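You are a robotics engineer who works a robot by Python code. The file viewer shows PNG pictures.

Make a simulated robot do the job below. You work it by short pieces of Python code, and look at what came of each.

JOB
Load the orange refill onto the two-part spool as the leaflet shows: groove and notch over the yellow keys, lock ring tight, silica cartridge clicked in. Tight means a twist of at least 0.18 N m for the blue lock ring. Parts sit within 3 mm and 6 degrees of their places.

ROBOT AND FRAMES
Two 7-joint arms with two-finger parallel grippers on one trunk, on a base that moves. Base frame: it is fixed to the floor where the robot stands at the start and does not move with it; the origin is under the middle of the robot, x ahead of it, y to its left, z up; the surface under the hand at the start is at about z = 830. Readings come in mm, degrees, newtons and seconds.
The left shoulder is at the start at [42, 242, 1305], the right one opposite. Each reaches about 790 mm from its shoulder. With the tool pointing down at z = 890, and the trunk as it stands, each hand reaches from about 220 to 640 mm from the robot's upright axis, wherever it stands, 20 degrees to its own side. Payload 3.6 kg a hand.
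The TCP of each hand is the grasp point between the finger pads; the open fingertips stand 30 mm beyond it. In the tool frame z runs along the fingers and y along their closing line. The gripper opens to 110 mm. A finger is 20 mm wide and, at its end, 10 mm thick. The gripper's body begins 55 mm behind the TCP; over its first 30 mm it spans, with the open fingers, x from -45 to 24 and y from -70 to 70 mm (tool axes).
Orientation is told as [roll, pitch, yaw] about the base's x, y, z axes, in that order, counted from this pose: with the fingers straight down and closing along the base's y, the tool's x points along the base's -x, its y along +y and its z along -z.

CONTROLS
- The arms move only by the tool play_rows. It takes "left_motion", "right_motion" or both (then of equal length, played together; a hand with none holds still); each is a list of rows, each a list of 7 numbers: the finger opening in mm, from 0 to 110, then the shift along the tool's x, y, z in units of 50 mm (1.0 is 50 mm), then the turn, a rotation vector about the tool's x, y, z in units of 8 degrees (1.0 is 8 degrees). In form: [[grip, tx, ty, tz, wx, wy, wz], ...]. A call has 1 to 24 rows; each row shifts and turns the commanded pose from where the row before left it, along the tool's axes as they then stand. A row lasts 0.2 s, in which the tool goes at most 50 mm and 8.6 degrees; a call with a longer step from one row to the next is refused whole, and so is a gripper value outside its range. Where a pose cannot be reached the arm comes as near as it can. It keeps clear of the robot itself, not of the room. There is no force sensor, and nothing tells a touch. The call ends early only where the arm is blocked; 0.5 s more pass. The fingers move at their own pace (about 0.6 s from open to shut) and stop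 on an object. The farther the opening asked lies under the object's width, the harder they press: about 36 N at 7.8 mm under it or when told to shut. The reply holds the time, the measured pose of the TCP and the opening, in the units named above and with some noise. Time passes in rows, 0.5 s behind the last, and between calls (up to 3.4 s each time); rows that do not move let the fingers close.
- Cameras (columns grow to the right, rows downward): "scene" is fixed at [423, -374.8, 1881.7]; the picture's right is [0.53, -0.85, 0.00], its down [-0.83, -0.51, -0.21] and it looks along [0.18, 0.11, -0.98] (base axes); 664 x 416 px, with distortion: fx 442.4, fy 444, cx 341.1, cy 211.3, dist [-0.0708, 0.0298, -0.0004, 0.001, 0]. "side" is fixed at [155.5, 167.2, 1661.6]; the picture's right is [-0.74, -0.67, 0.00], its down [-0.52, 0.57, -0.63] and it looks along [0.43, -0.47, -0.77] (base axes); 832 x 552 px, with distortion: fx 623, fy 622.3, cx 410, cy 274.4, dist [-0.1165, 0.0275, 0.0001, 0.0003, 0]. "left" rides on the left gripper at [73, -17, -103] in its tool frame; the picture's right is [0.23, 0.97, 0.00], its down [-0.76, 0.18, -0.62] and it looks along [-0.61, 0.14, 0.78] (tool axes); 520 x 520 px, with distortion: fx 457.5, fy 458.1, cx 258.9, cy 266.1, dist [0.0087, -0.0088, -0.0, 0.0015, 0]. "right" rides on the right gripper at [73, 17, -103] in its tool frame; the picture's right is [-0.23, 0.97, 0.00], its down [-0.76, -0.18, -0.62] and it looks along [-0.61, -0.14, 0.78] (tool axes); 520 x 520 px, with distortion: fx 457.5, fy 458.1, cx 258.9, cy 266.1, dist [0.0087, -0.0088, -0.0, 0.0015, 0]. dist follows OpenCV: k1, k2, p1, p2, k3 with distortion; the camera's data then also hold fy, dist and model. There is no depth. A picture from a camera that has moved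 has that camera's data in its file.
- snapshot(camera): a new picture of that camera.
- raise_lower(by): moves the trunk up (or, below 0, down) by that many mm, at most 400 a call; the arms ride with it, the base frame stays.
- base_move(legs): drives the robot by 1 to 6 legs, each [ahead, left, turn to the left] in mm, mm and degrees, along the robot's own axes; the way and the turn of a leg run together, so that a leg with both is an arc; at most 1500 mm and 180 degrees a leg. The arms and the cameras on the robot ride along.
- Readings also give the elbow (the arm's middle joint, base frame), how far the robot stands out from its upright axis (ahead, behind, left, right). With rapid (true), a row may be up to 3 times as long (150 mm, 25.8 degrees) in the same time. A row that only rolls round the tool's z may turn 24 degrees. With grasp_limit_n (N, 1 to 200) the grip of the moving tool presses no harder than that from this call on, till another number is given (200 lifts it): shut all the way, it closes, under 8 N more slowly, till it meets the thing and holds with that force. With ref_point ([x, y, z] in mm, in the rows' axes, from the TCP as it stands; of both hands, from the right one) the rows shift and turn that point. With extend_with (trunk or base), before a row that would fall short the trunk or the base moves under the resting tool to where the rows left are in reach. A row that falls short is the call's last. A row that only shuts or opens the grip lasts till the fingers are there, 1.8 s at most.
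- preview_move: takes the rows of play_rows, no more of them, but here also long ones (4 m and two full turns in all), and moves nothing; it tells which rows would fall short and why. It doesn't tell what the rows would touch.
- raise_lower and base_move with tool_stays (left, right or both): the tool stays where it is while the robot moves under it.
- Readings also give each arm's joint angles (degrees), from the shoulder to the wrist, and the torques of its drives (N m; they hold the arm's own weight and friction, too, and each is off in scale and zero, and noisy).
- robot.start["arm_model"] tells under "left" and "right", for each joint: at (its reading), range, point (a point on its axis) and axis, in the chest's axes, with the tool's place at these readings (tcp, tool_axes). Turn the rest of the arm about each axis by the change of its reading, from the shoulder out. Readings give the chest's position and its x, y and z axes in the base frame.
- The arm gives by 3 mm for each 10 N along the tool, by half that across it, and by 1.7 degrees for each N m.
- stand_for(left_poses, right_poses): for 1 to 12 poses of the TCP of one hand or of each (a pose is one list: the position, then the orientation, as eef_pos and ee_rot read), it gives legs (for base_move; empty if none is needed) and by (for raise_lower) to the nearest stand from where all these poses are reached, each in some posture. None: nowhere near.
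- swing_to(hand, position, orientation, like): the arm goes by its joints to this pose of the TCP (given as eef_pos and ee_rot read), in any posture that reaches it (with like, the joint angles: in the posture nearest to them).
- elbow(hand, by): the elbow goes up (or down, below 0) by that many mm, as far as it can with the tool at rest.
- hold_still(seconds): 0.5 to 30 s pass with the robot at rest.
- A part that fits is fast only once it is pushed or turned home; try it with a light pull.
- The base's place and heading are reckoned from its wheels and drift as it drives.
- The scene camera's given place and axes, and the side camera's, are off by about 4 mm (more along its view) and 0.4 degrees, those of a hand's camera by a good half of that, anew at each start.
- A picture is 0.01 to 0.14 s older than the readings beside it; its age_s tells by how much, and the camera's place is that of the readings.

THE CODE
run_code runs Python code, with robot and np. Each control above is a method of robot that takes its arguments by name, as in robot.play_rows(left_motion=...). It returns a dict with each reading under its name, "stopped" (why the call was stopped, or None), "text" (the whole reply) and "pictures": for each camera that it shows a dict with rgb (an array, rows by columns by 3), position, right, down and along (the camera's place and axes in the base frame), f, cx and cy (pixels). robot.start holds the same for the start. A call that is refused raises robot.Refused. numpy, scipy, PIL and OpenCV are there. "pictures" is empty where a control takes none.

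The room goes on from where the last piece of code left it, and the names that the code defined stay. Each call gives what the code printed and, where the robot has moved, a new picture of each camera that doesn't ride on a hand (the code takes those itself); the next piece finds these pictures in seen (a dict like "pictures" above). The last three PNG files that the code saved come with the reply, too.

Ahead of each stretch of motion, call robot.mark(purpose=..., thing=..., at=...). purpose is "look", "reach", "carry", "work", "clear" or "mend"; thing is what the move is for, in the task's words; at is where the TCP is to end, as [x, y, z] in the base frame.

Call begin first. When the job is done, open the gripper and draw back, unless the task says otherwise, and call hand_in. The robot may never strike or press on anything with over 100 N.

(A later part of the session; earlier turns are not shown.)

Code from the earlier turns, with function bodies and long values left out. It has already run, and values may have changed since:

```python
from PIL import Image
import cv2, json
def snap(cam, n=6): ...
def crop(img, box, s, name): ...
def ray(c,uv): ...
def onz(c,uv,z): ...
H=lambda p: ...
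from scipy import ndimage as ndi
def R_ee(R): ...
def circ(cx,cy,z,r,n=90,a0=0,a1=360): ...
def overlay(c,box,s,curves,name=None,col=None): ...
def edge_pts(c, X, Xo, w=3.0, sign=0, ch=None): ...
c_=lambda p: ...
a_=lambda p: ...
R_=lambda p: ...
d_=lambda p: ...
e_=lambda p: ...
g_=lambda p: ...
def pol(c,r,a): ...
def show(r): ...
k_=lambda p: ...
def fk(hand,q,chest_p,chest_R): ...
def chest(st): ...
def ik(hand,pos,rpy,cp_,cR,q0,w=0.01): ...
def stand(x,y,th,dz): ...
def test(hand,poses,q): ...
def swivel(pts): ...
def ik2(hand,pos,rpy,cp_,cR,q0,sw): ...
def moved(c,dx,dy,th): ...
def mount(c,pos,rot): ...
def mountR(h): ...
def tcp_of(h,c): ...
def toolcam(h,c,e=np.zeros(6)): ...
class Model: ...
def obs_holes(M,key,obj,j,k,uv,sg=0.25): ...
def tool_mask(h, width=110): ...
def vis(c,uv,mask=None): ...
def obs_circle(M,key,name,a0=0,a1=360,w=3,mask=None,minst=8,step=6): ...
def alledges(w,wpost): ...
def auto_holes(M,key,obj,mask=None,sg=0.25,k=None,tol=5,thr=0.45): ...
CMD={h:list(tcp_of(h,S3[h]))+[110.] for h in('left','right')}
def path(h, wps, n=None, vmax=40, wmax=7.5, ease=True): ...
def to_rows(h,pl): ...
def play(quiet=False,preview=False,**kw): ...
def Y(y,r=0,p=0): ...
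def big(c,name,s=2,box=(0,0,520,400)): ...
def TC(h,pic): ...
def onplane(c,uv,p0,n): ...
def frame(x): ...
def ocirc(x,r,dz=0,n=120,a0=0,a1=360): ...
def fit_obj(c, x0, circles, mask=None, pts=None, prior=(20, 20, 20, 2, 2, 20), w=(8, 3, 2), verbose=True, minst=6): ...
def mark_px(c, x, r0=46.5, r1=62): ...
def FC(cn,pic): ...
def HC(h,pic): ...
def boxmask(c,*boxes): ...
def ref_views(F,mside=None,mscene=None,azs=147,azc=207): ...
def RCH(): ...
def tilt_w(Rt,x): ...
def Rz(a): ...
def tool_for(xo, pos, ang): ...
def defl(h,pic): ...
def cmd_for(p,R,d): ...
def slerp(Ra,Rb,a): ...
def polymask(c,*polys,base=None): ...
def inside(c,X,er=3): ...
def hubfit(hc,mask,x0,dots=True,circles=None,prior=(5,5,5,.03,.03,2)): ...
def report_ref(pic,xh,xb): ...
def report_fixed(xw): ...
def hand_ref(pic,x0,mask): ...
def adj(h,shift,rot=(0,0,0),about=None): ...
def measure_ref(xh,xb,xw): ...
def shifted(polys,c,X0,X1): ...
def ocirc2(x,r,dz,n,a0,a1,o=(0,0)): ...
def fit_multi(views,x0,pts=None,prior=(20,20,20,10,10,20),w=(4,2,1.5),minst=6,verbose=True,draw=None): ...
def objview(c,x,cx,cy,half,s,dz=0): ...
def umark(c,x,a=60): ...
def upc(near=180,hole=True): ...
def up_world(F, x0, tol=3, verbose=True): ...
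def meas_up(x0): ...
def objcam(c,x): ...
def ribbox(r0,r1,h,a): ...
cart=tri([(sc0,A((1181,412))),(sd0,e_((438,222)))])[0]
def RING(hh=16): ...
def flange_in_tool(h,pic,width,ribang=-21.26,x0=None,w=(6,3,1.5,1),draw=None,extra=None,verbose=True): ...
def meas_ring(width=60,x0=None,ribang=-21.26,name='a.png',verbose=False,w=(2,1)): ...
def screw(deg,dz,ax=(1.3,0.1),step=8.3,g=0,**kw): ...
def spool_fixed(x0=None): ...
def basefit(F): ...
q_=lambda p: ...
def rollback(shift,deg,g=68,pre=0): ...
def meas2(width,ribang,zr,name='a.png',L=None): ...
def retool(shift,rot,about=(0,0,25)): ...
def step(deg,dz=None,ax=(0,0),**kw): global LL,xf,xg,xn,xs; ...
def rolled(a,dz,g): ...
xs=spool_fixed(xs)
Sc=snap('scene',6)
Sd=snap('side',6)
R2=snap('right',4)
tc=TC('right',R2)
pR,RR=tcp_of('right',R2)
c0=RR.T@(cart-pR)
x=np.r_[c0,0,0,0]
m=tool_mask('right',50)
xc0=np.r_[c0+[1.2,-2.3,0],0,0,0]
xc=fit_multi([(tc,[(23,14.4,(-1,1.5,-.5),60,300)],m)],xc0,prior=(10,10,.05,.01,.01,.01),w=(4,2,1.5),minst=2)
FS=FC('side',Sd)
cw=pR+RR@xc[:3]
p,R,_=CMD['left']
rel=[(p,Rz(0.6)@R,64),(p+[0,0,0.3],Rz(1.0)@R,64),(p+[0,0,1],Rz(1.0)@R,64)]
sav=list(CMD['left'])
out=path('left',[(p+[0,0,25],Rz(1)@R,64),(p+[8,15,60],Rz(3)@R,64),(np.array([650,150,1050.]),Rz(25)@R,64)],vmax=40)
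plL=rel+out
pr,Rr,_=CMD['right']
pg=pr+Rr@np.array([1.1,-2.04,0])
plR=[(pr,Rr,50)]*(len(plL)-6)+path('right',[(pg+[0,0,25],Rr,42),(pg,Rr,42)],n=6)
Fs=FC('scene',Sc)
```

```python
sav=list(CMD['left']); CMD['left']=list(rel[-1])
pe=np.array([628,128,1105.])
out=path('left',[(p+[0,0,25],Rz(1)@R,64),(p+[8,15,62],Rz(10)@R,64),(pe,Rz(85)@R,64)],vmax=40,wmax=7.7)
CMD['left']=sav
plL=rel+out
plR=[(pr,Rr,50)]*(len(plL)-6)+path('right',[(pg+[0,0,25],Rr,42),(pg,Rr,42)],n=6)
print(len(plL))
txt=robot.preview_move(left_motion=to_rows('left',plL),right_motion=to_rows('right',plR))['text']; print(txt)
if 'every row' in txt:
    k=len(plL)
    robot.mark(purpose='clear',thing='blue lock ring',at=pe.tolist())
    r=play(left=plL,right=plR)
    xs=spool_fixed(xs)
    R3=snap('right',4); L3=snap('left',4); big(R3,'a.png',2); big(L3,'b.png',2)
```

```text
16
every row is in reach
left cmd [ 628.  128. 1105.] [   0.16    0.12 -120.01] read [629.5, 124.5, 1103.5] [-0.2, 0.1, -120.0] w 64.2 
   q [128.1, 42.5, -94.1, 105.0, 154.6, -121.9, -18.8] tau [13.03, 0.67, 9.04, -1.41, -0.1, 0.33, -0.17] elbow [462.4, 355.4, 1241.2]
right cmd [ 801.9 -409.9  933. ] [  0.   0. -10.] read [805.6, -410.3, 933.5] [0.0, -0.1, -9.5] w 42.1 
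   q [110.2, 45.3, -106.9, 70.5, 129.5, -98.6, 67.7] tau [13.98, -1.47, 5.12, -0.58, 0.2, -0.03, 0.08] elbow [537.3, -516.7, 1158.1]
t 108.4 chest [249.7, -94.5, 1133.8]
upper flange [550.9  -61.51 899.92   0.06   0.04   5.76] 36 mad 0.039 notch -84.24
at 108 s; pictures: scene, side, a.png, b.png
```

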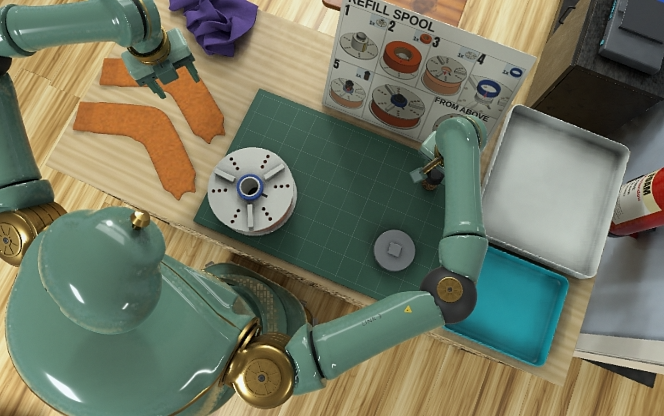

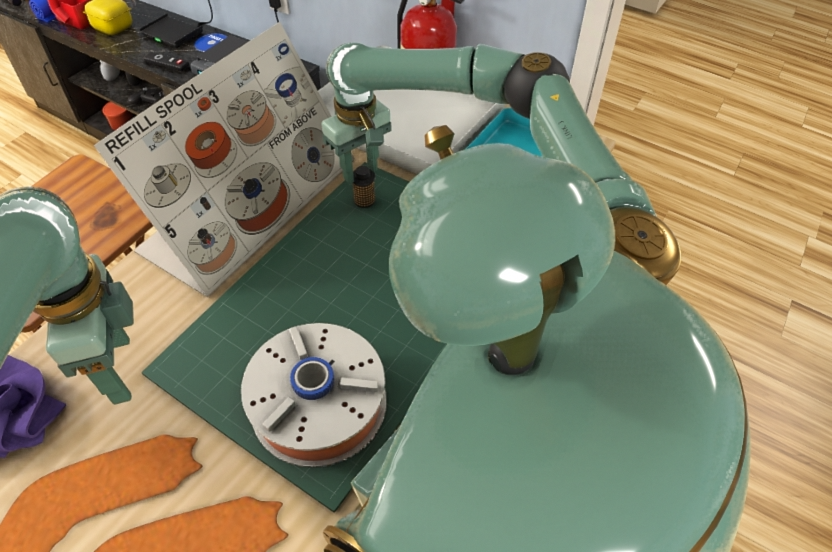

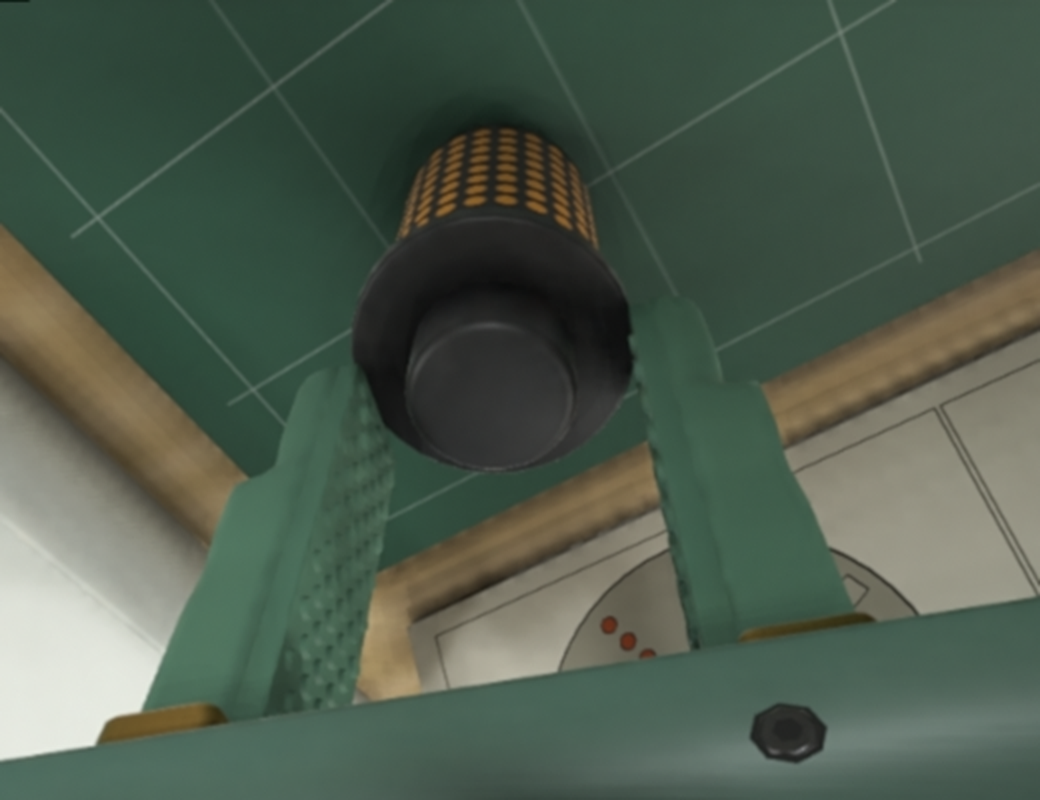

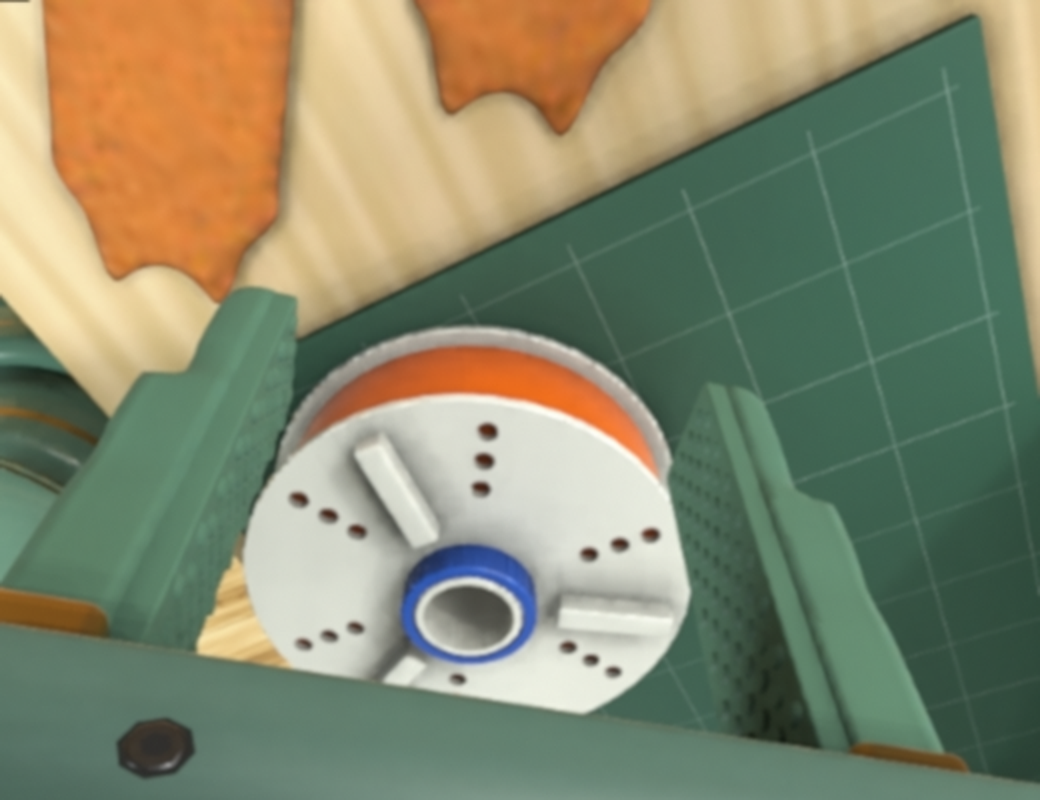

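```python
tc=TC('right',R3); pR,RR=tcp_of('right',R3); print(pR.round(2),R_ee(RR).round(2))
m=tool_mask('right',42)
x0=np.r_[0,0,18.6,0,0,0]
for rc in (23,23.3,23.6):
    xc=fit_multi([(tc,[(rc,14.4,(-1,1.5,-.5),25,80),(rc,14.4,(-1,1.5,-.5),280,335),(rc,14.4,(-1,1.5,-.5),110,250)],m)],x0,prior=(10,10,10,.01,.01,.01),w=(5,2,1.5),minst=2)
xc=fit_multi([(tc,[(23.3,14.4,(-1,1.5,-.5),25,80),(23.3,14.4,(-1,1.5,-.5),280,335),(23.3,14.4,(-1,1.5,-.5),110,250)],m)],x0,prior=(10,10,10,.01,.01,.01),w=(5,2,1.5),minst=2)
overlay(tc,(150,40,350,260),5.5,[ocirc(xc,13,0,50),ocirc(xc,23.3,14.4,70),ocirc(xc,19,77,60),ocirc(xc,13,14.4,50),ocirc(xc,19,47,60)],'a.png')
```

```text
[ 805.49 -409.28  933.99] [-0.03 -0.06 -9.74]
fit [ 4.97 -0.75 18.03  0.   -0.    0.  ] mad 0.231 [7, 16, 37] sd [0.23 0.11 0.33 0.01 0.01 0.01]
fit [ 4.1  -1.01 19.75  0.   -0.    0.  ] mad 0.207 [7, 16, 37] sd [0.24 0.12 0.35 0.01 0.01 0.01]
fit [ 3.23 -1.25 21.49  0.   -0.    0.  ] mad 0.24 [7, 16, 37] sd [0.23 0.12 0.34 0.01 0.01 0.01]
fit [ 4.1  -1.01 19.75  0.   -0.    0.  ] mad 0.207 [7, 16, 37] sd [0.24 0.12 0.35 0.01 0.01 0.01]
at 108 s; pictures: a.png
```

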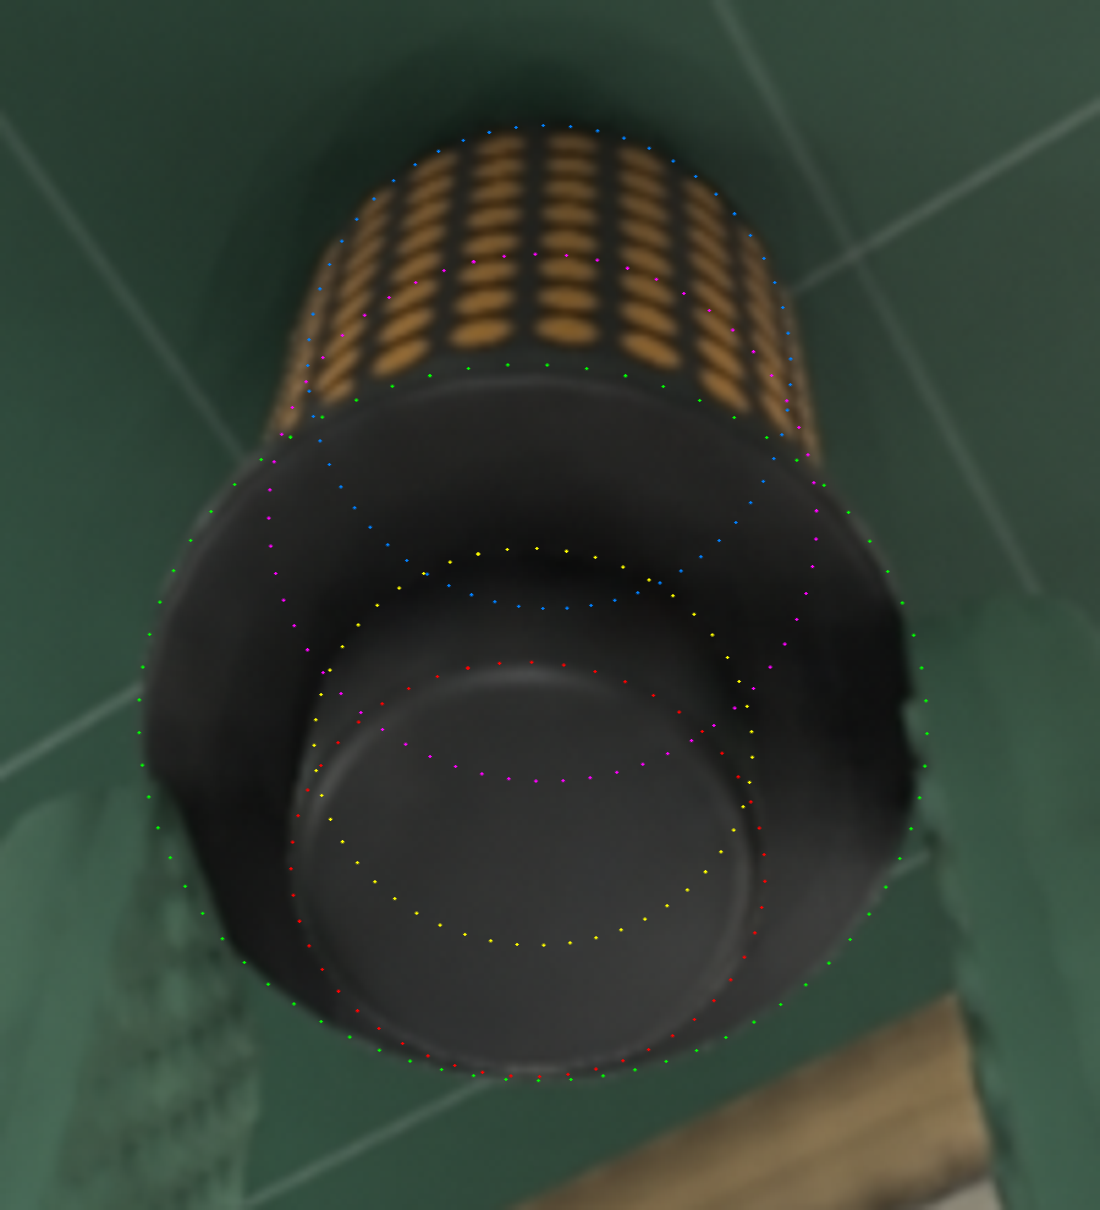

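```python
pr,Rr,_=CMD['right']; pg=pr+Rr@np.array([2.8,-1.0,1.2])
robot.mark(purpose='reach',thing='silica cartridge',at=pg.tolist())
r=play(right=[(pg,Rr,36),(pg,Rr,32)]+[(pg,Rr,0)]*4)
R4=snap('right',4); tc=TC('right',R4); pR,RR=tcp_of('right',R4); print(pR.round(2),R_ee(RR).round(2))
crop(R4['rgb'],(150,40,350,260),5.5,'a.png')
```

```text
right cmd [ 799.  -410.4  931.8] [  0.   0. -10.] read [801.8, -408.0, 935.1] [-0.1, -0.4, -9.7] w 24.4 
   q [110.4, 46.1, -106.9, 72.2, 128.9, -98.2, 68.5] tau [11.21, -1.41, 4.26, -0.18, 0.24, 0.19, -0.04] elbow [535.7, -521.3, 1156.3]
t 110.6 chest [248.7, -94.1, 1133.6]
[ 802.22 -407.57  934.87] [-0.05 -0.43 -9.78]
at 111 s; pictures: scene, side, a.png
```

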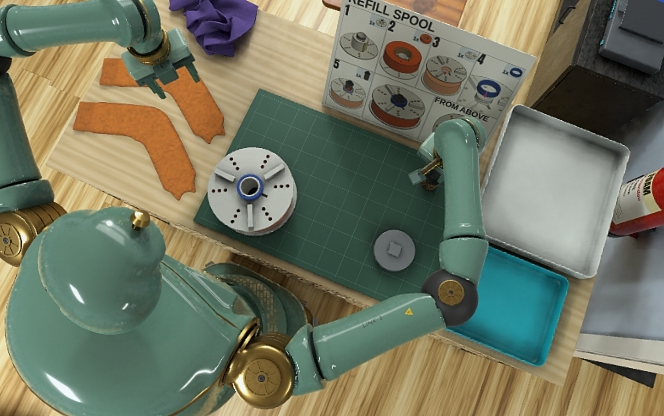

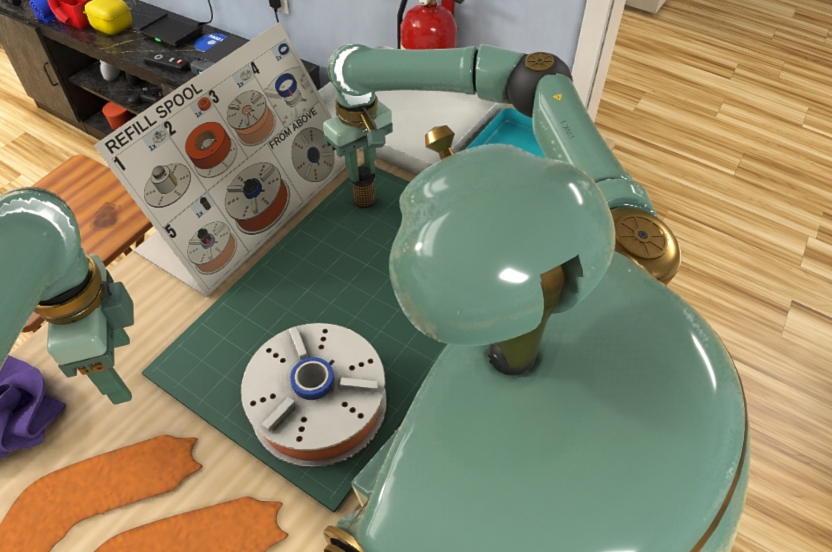

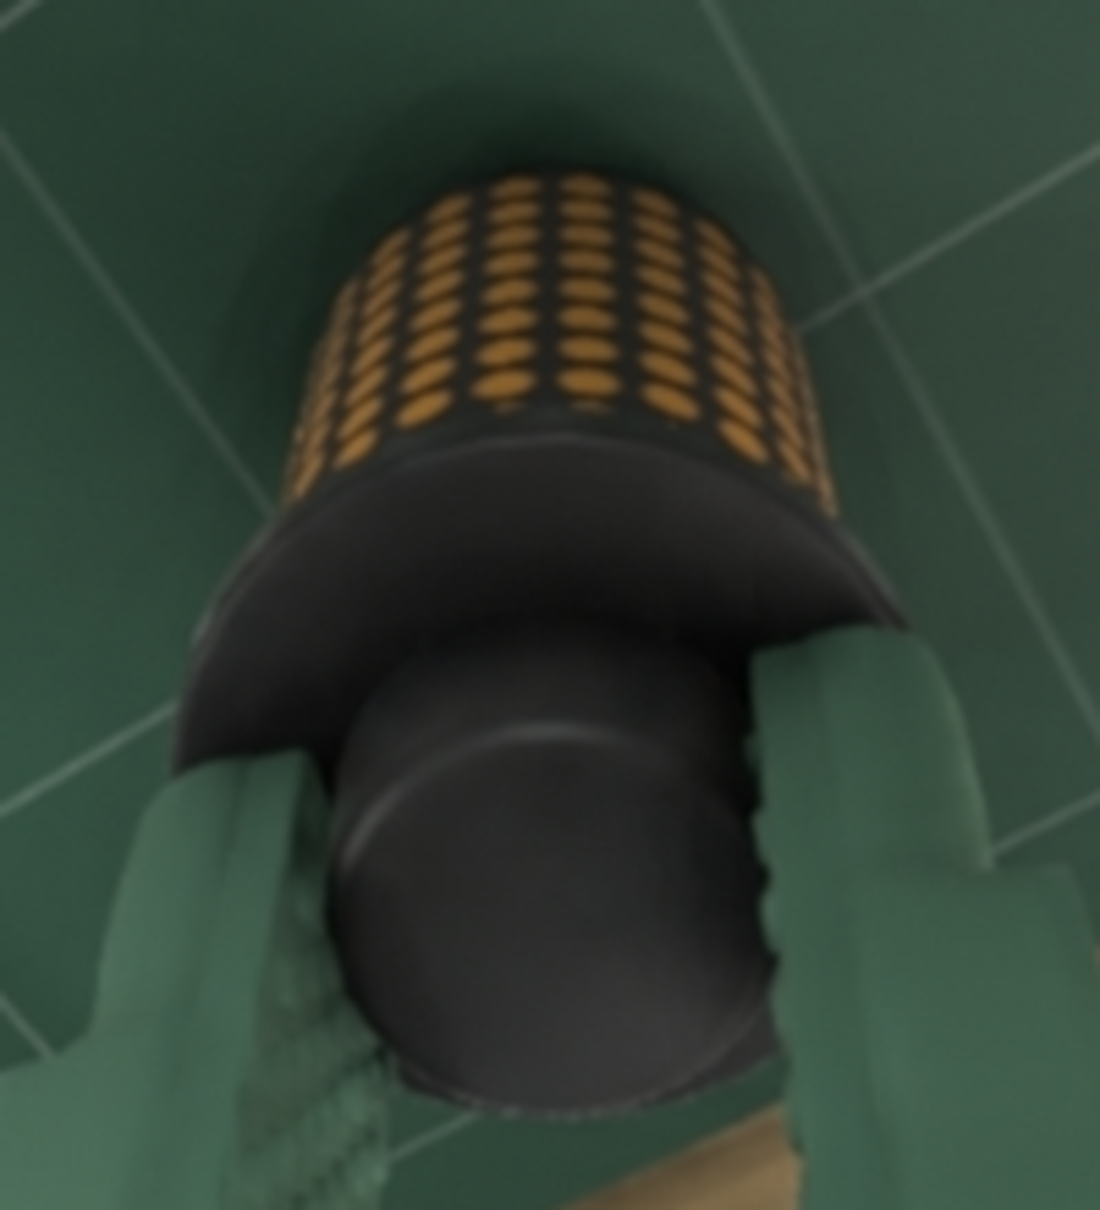

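```python
pr,Rr,_=CMD['right']; neck=np.array([551.7,-62.7,916.3])
Rh=Y(0); ph=np.array([neck[0],neck[1],1028.0])
pl=path('right',[(pr+[0,0,40],Rr,0),(np.array([765,-362,1022.]),Y(-8),0),(np.array([610,-145,1040.]),Y(-2),0),(ph+[3,-4,6],Rh,0),(ph,Rh,0)],vmax=42)
print(len(pl)); txt=robot.preview_move(right_motion=to_rows('right',pl))['text']; print(txt)
if 'every row' in txt:
    robot.mark(purpose='carry',thing='silica cartridge',at=[neck[0],neck[1],955.0])
    r=play(right=pl)
    R5=snap('right',4); L5=snap('left',4); big(R5,'a.png',2.4,(0,0,520,380)); crop(L5['rgb'],(130,170,360,360),5,'b.png')
```

```text
13
every row is in reach
right cmd [ 551.7  -62.7 1028. ] [0. 0. 0.] read [552.0, -60.2, 1026.2] [-0.4, -0.1, 0.0] w 24.4 
   q [131.5, 10.4, -102.9, 110.5, 142.3, -88.9, 123.4] tau [11.02, 3.13, 6.44, -2.62, 0.11, 0.19, -0.01] elbow [564.3, -341.7, 1283.7]
t 113.6 chest [249.5, -93.0, 1134.1]
at 114 s; pictures: scene, side, a.png, b.png
```

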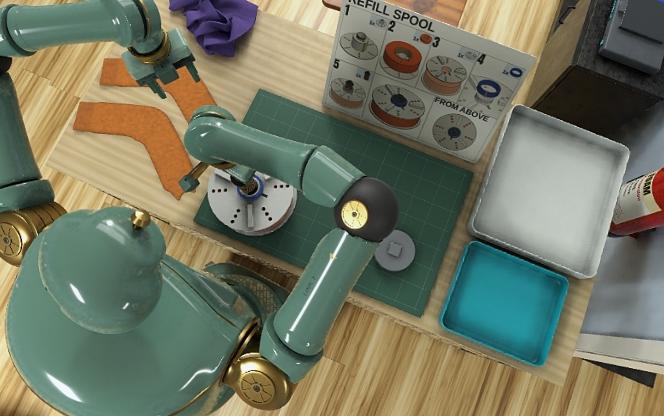

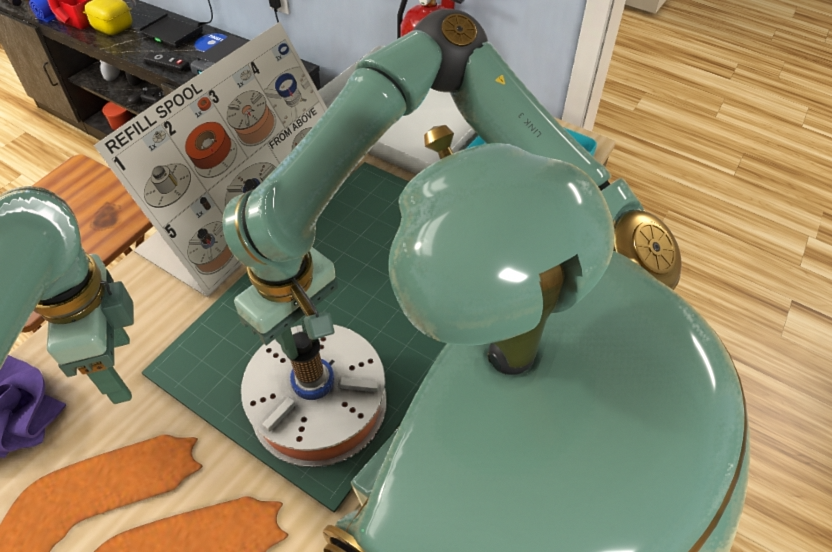

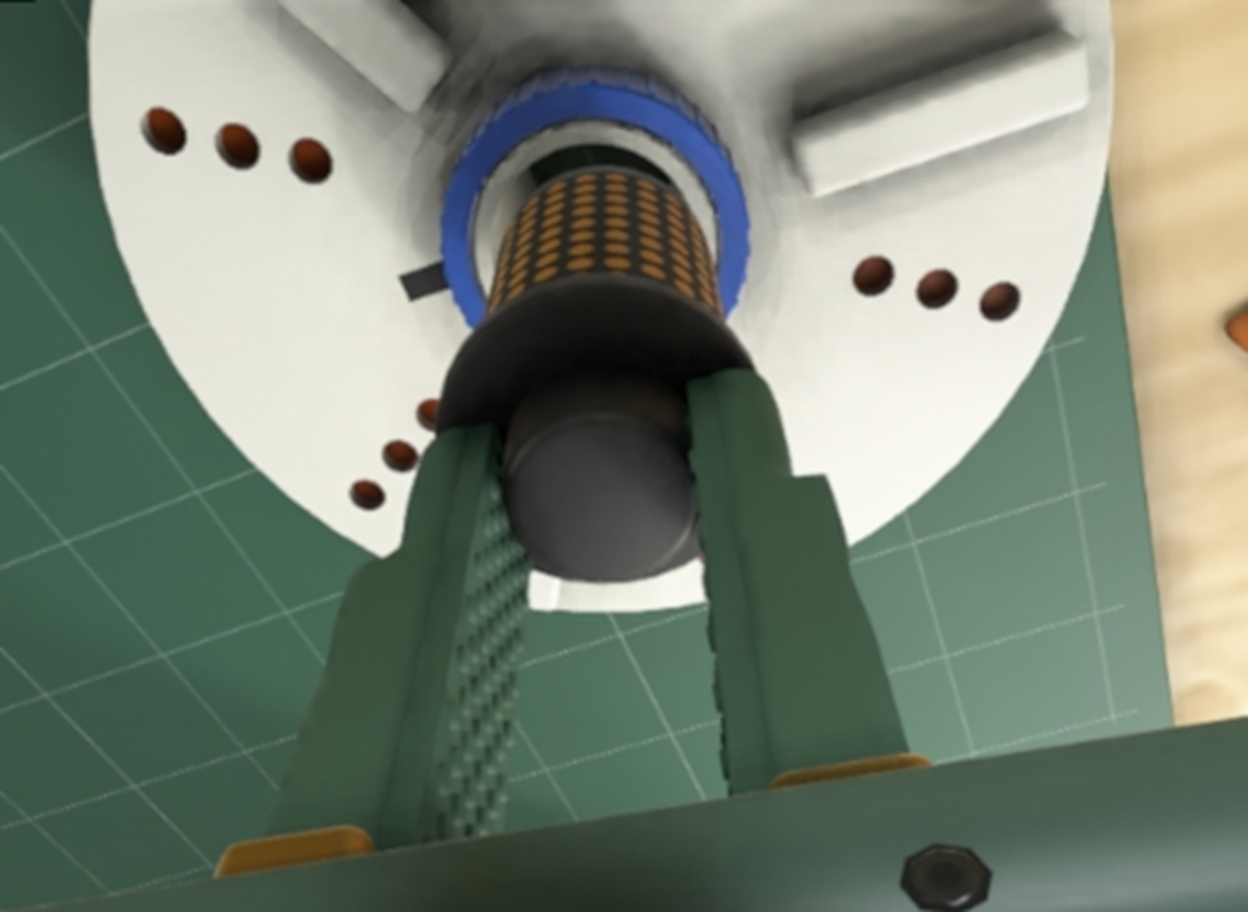

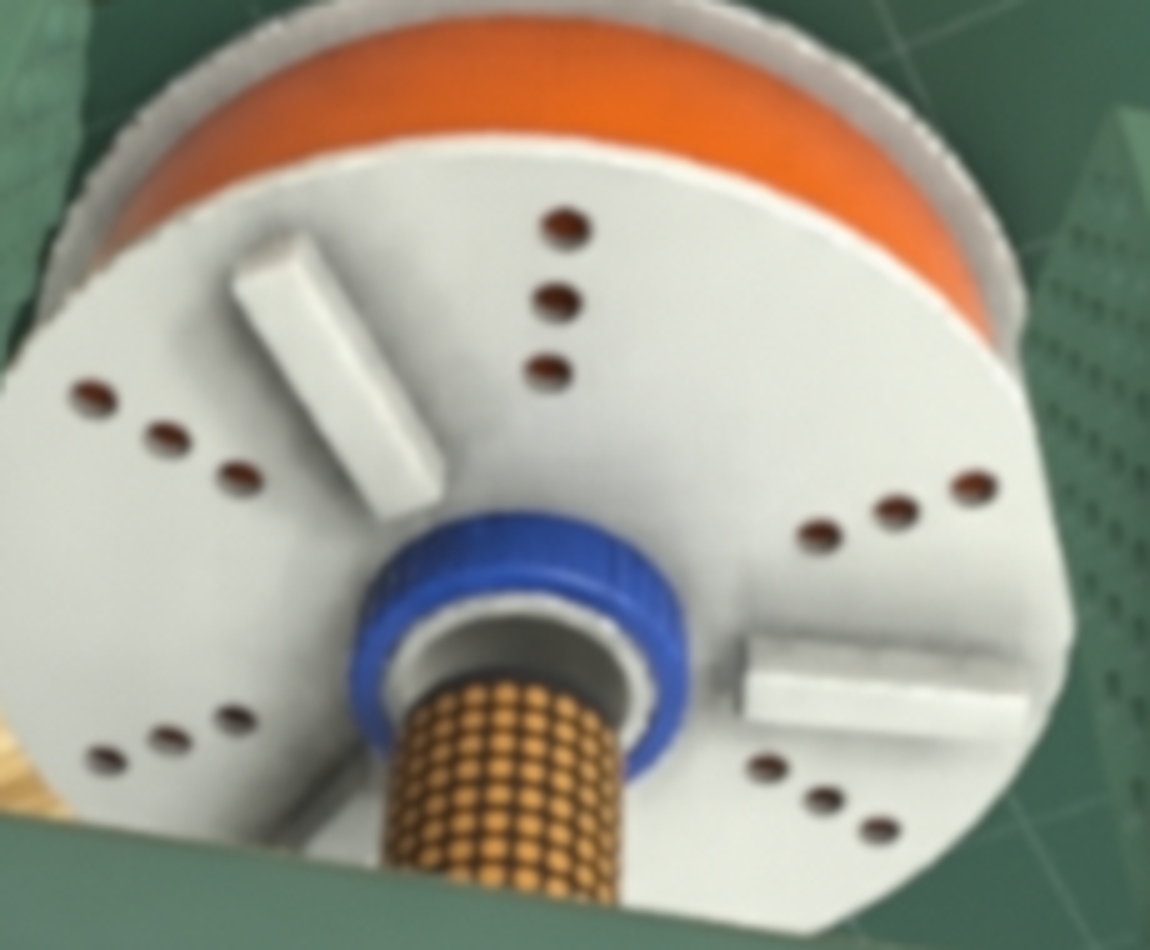

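```python
def ringfit(c,guess,mask=None,a=(-110,110),z=None,w=(5,2,1.2),draw=None):
    # world frame; fits ring inner edge (24.3, blue outside) and the neck bore on the side facing the camera
    az=np.degrees(np.arctan2(*(c['position'][:2]-guess[:2])[::-1]))
    cs=[(24.0,-0.5,(-1,-1,0.6),az+a[0],az+a[1])]
    return fit_multi([(c,cs,mask)],np.r_[guess,0,0,0],prior=(10,10,.01,.01,.01,.01),w=w,minst=3,draw=draw)
def silhouette(c,ctr,zs,r=19.0,w=5,ch=(0,1,1)):
    d=ctr[:2]-c['position'][:2]; D=np.linalg.norm(d); u=d/D; n=np.array([-u[1],u[0]]); out=[]
    for sgn in(1,-1):
        ca=r/D; o=sgn*n*np.sqrt(1-ca**2)-u*ca
        X=np.array([[*(ctr[:2]+o*r),z] for z in zs]); Xo=np.array([[*(ctr[:2]+o*(r+2)),z] for z in zs])
        uv,st=edge_pts(c,X,Xo,w,ch=ch); v=ray(c,uv); ang=np.arctan2(v[:,:2]@n,v[:,:2]@u); out.append((ang,st,uv))
    mid=(out[0][0]+out[1][0])/2*D; rad=np.sin((out[0][0]-out[1][0])/2)*D
    return n,mid,rad,np.minimum(out[0][1],out[1][1]),np.r_[out[0][2],out[1][2]]
cR=HC('right',R5); cL=HC('left',L5); S5=snap('side',6); cS=FC('side',S5)
for nm,c,box,s_,f in(('R',cR,(170,10,330,150),7,'a.png'),('L',cL,(190,262,280,355),11,'b.png'),('S',cS,(280,335,345,405),14,'c.png')):
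    full=np.ones(c['rgb'].shape[:2],bool)
    xn_=ringfit(c,neck,full,a=(-95,95))
    zs=np.arange(932,965,3.0) if nm!='L' else np.arange(932,950,2.0)
    n,mid,rad,st,uv=silhouette(c,xn_[:3],zs)
    print(nm,'n',n.round(2),'mid',mid.round(2),'rad',rad.round(1),'st',st.round(0))
    im=overlay(c,box,s_,[ocirc(xn_,24.0,-.5,50),ocirc(xn_,19.6,0,40),ocirc(xn_,19,11,40)])
    for q in (uv-box[:2]+.5)*s_-.5: cv2.circle(im,(int(q[0]),int(q[1])),2,(255,255,0),-1)
    Image.fromarray(im).save(f)
```

```text
fit [552.94 -64.86 916.3   -0.    -0.     0.  ] mad 0.392 [40] sd [0.08 0.11 0.01 0.01 0.01 0.01]
R n [0.31 0.95] mid [ 1.26  0.94  1.28  1.07  1.33  1.68  0.76  1.6   1.78 -0.41  0.26] rad [18.7 18.4 18.7 18.3 18.6 18.9 18.  18.8 19.1 20.3 20.1] st [39. 38. 38. 28. 38. 30. 19. 25.  9.  5.  4.]
fit [552.56 -63.01 916.3   -0.     0.    -0.  ] mad 0.248 [22] sd [0.15 0.12 0.01 0.01 0.01 0.01]
L n [ 0.93 -0.37] mid [-2.57  2.72 -0.75 -1.29 -1.32 -1.28 -1.27 -1.31 -1.18] rad [17.7 18.  20.  19.5 19.5 19.4 19.4 19.4 19.4] st [19. 23. 31. 32. 29. 42. 50. 59. 69.]
fit [552.08 -63.14 916.3   -0.     0.     0.  ] mad 0.157 [14] sd [0.21 0.21 0.01 0.01 0.01 0.01]
S n [0.5  0.86] mid [1.88 1.94 4.25 0.36 0.44 0.85 2.5  2.69 2.42 2.87 2.8 ] rad [19.1 19.1 20.7 24.  22.5 21.  19.5 19.6 19.1 19.4 19.4] st [ 65.  51.  63.  78.  68.  82. 108. 125. 116. 133. 117.]
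at 114 s; pictures: a.png, b.png, c.png
```

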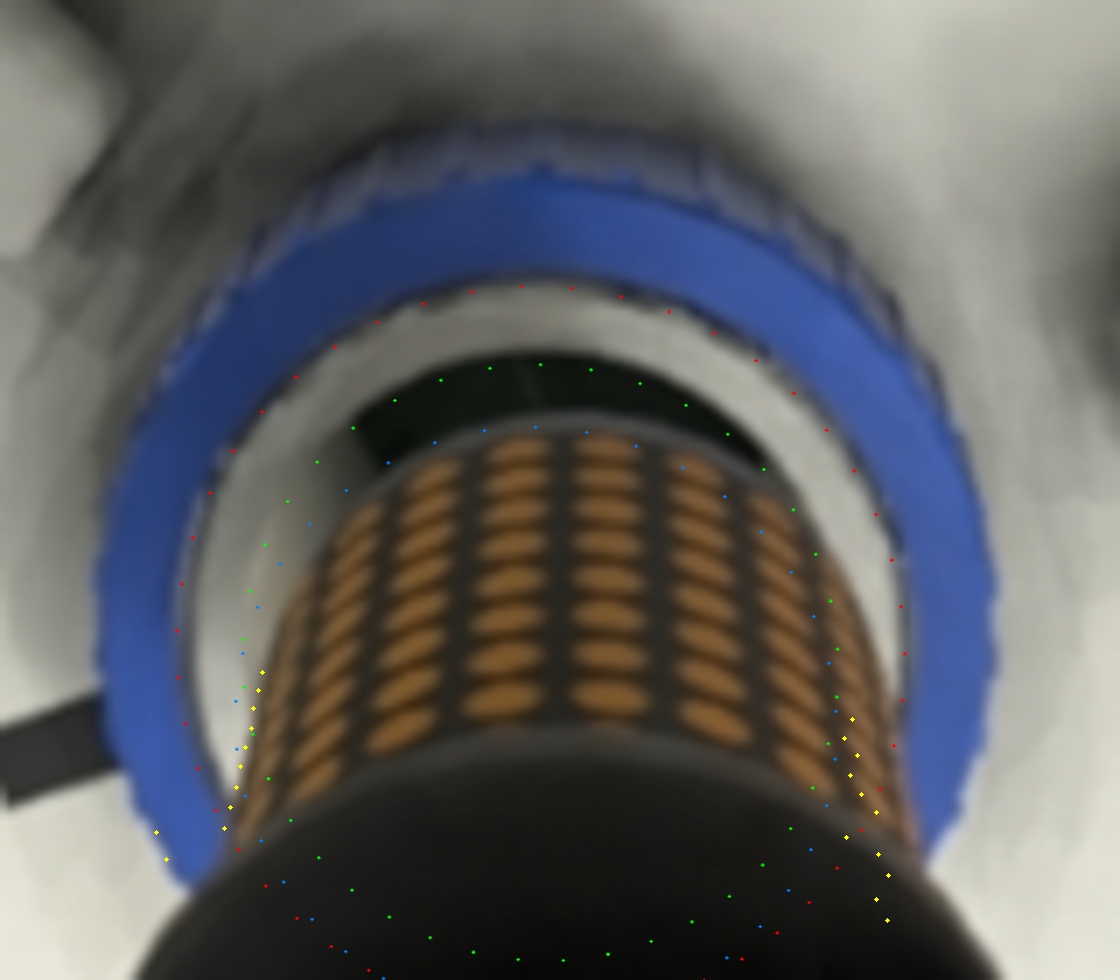

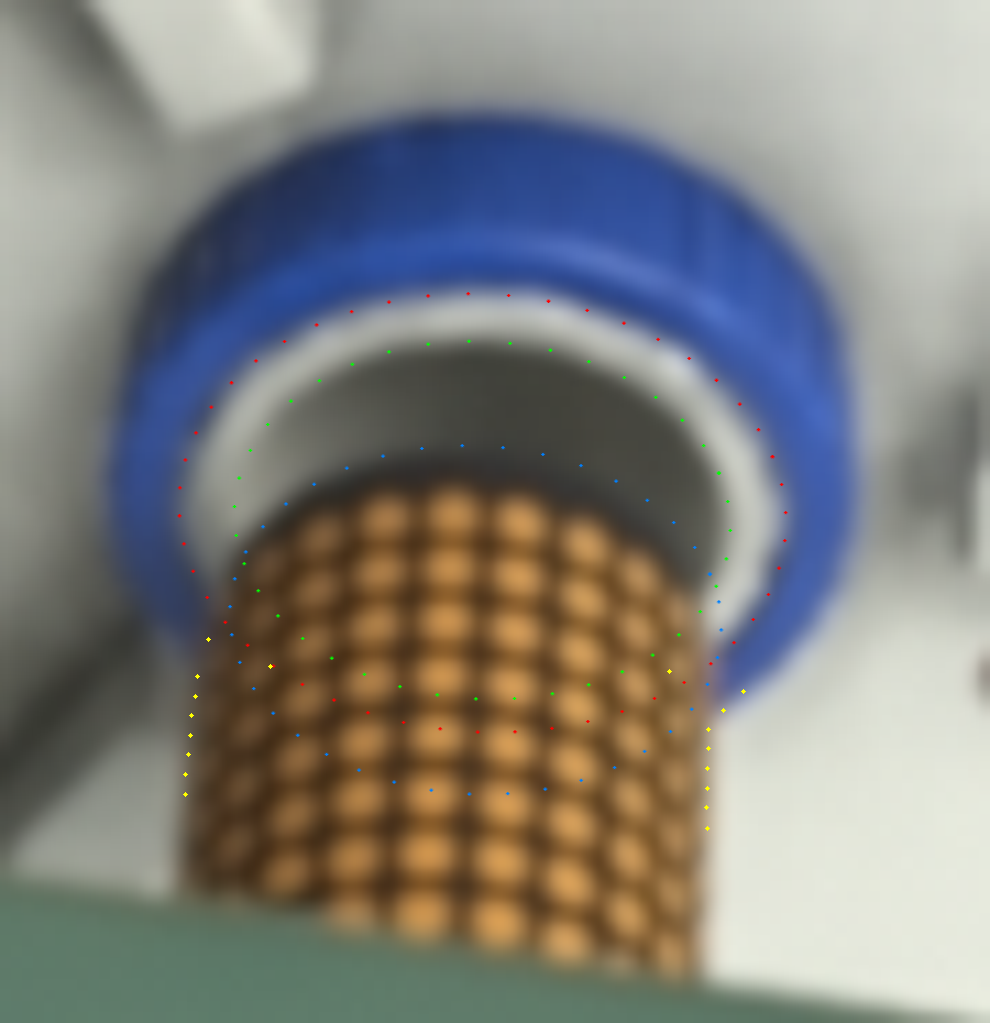

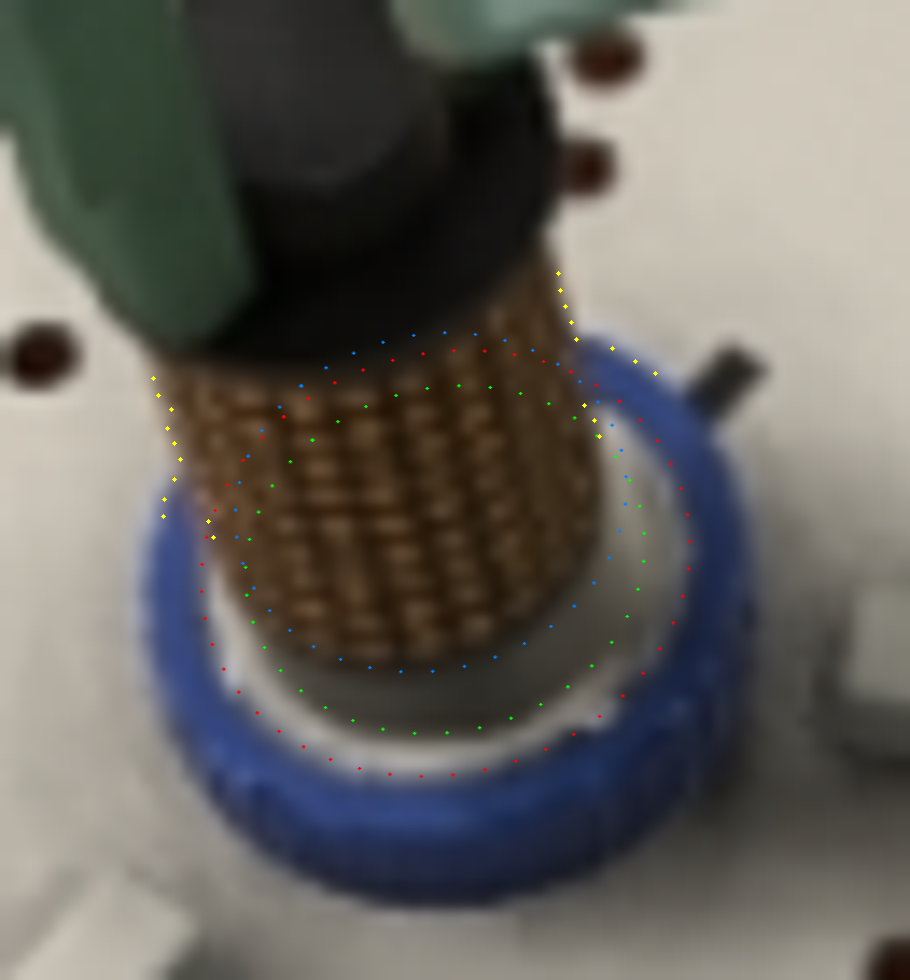

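```python
def offs(views,zs_,guess=(0,0),draw=True):
    A=[];b=[]
    for i,(nm,c,box,s_) in enumerate(views):
        full=np.ones(c['rgb'].shape[:2],bool)
        xn_=ringfit(c,neck,full,a=(-95,95)); xn_=ringfit(c,xn_[:3],full,a=(-95,95),w=(2,1.2))
        g=np.r_[xn_[:2]+guess,0]
        n,mid,rad,st,uv=silhouette(c,g,zs_[nm],r=19.3,w=2.5)
        mid=mid+n@np.array(guess)
        ok=(np.abs(rad-19.3)<0.5)&(st>8)
        print(nm,'n',n.round(2),'z',zs_[nm][ok],'mid',mid[ok].round(2),'rad',rad[ok].round(1))
        if ok.sum(): A.append(n); b.append(np.median(mid[ok]))
        if draw:
            im=overlay(c,box,s_,[ocirc(xn_,24.0,-.5,50),ocirc(xn_,19.6,0,40)])
            for q in (uv-box[:2]+.5)*s_-.5: cv2.circle(im,(int(q[0]),int(q[1])),2,(255,255,0),-1)
            Image.fromarray(im).save('abc'[i]+'.png')
    d=np.linalg.lstsq(np.array(A),np.array(b),rcond=None)[0]; print('offset',d.round(2),'res',(np.array(A)@d-b).round(2)); return d
d=offs([('R',cR,(170,10,330,150),7),('L',cL,(190,262,280,355),11),('S',cS,(280,335,345,405),14)],{'R':np.arange(929,956,2.),'L':np.arange(932,962,2.),'S':np.arange(929,975,2.)},guess=(-0.3,2.8))
print(tcp_of('right',R5)[0].round(2),R_ee(tcp_of('right',R5)[1]).round(2))
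ex=~ndi.binary_dilation(inside(TC('right',R5),circ(0,0,100,32),1),iterations=10)
hubp=xs[:2].copy()
xfr=flange_in_tool('right',R5,24.4,xs[5]-30,extra=ex); xfr=flange_in_tool('right',R5,24.4,xs[5]-30,x0=xfr,extra=ex,w=(2,1))
```

```text
fit [552.94 -64.86 916.3   -0.    -0.     0.  ] mad 0.392 [40] sd [0.08 0.11 0.01 0.01 0.01 0.01]
fit [552.93 -65.05 916.3   -0.     0.     0.  ] mad 0.366 [40] sd [0.1  0.11 0.01 0.01 0.01 0.01]
R n [0.28 0.96] z [929. 931. 933. 935. 937. 939. 941. 943. 945. 947. 949. 951. 953. 955.] mid [2.65 2.6  2.52 2.39 2.5  2.5  2.48 2.67 2.62 2.6  2.73 2.76 2.74 2.84] rad [19.6 19.5 19.5 19.3 19.4 19.4 19.4 19.4 19.4 19.3 19.4 19.4 19.3 19.3]
fit [552.56 -63.01 916.3   -0.     0.    -0.  ] mad 0.248 [22] sd [0.15 0.12 0.01 0.01 0.01 0.01]
fit [552.63 -63.   916.3   -0.     0.     0.  ] mad 0.306 [22] sd [0.16 0.12 0.01 0.01 0.01 0.01]
L n [ 0.93 -0.38] z [934. 936. 940. 942. 944. 946. 948. 950. 952. 954. 956. 958. 960.] mid [-1.34 -1.75 -1.29 -1.38 -1.34 -1.3  -1.34 -1.26 -1.3  -1.38 -1.3  -1.22 -1.53] rad [18.9 19.2 19.3 19.3 19.3 19.3 19.3 19.2 19.3 19.1 19.  19.1 19. ]
fit [552.08 -63.14 916.3   -0.     0.     0.  ] mad 0.157 [14] sd [0.21 0.21 0.01 0.01 0.01 0.01]
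fit [552.1  -63.14 916.3   -0.     0.    -0.  ] mad 0.153 [14] sd [0.22 0.22 0.01 0.01 0.01 0.01]
S n [0.5  0.87] z [931. 933. 935. 937. 947. 953. 955. 957. 959. 961. 963. 965. 967. 969. 971.] mid [2.01 2.01 1.88 1.88 3.33 2.54 2.67 2.6  2.41 2.8  2.93 2.67 2.6  2.92 3.18] rad [18.9 19.  19.  19.  19.3 19.4 19.6 19.4 19.  19.3 19.4 19.3 19.2 19.3 19.4]
offset [-0.2   2.94] res [ 0.15  0.04 -0.15]
[ 553.4   -60.69 1026.59] [-0.45 -0.12 -0.07]
fit [   1.92   -1.74  126.88   -0.32    0.16 -155.79] mad 0.109 [130, 4, 3, 4, 8, 8, 8, 8, 8, 8, 1] sd [0.06 0.07 0.05 0.09 0.06 0.06]
fit [   1.92   -1.75  126.88   -0.32    0.16 -155.79] mad 0.108 [130, 4, 3, 4, 8, 8, 8, 8, 8, 8, 1] sd [0.06 0.07 0.05 0.09 0.06 0.05]
at 114 s; pictures: a.png, b.png, c.png
```

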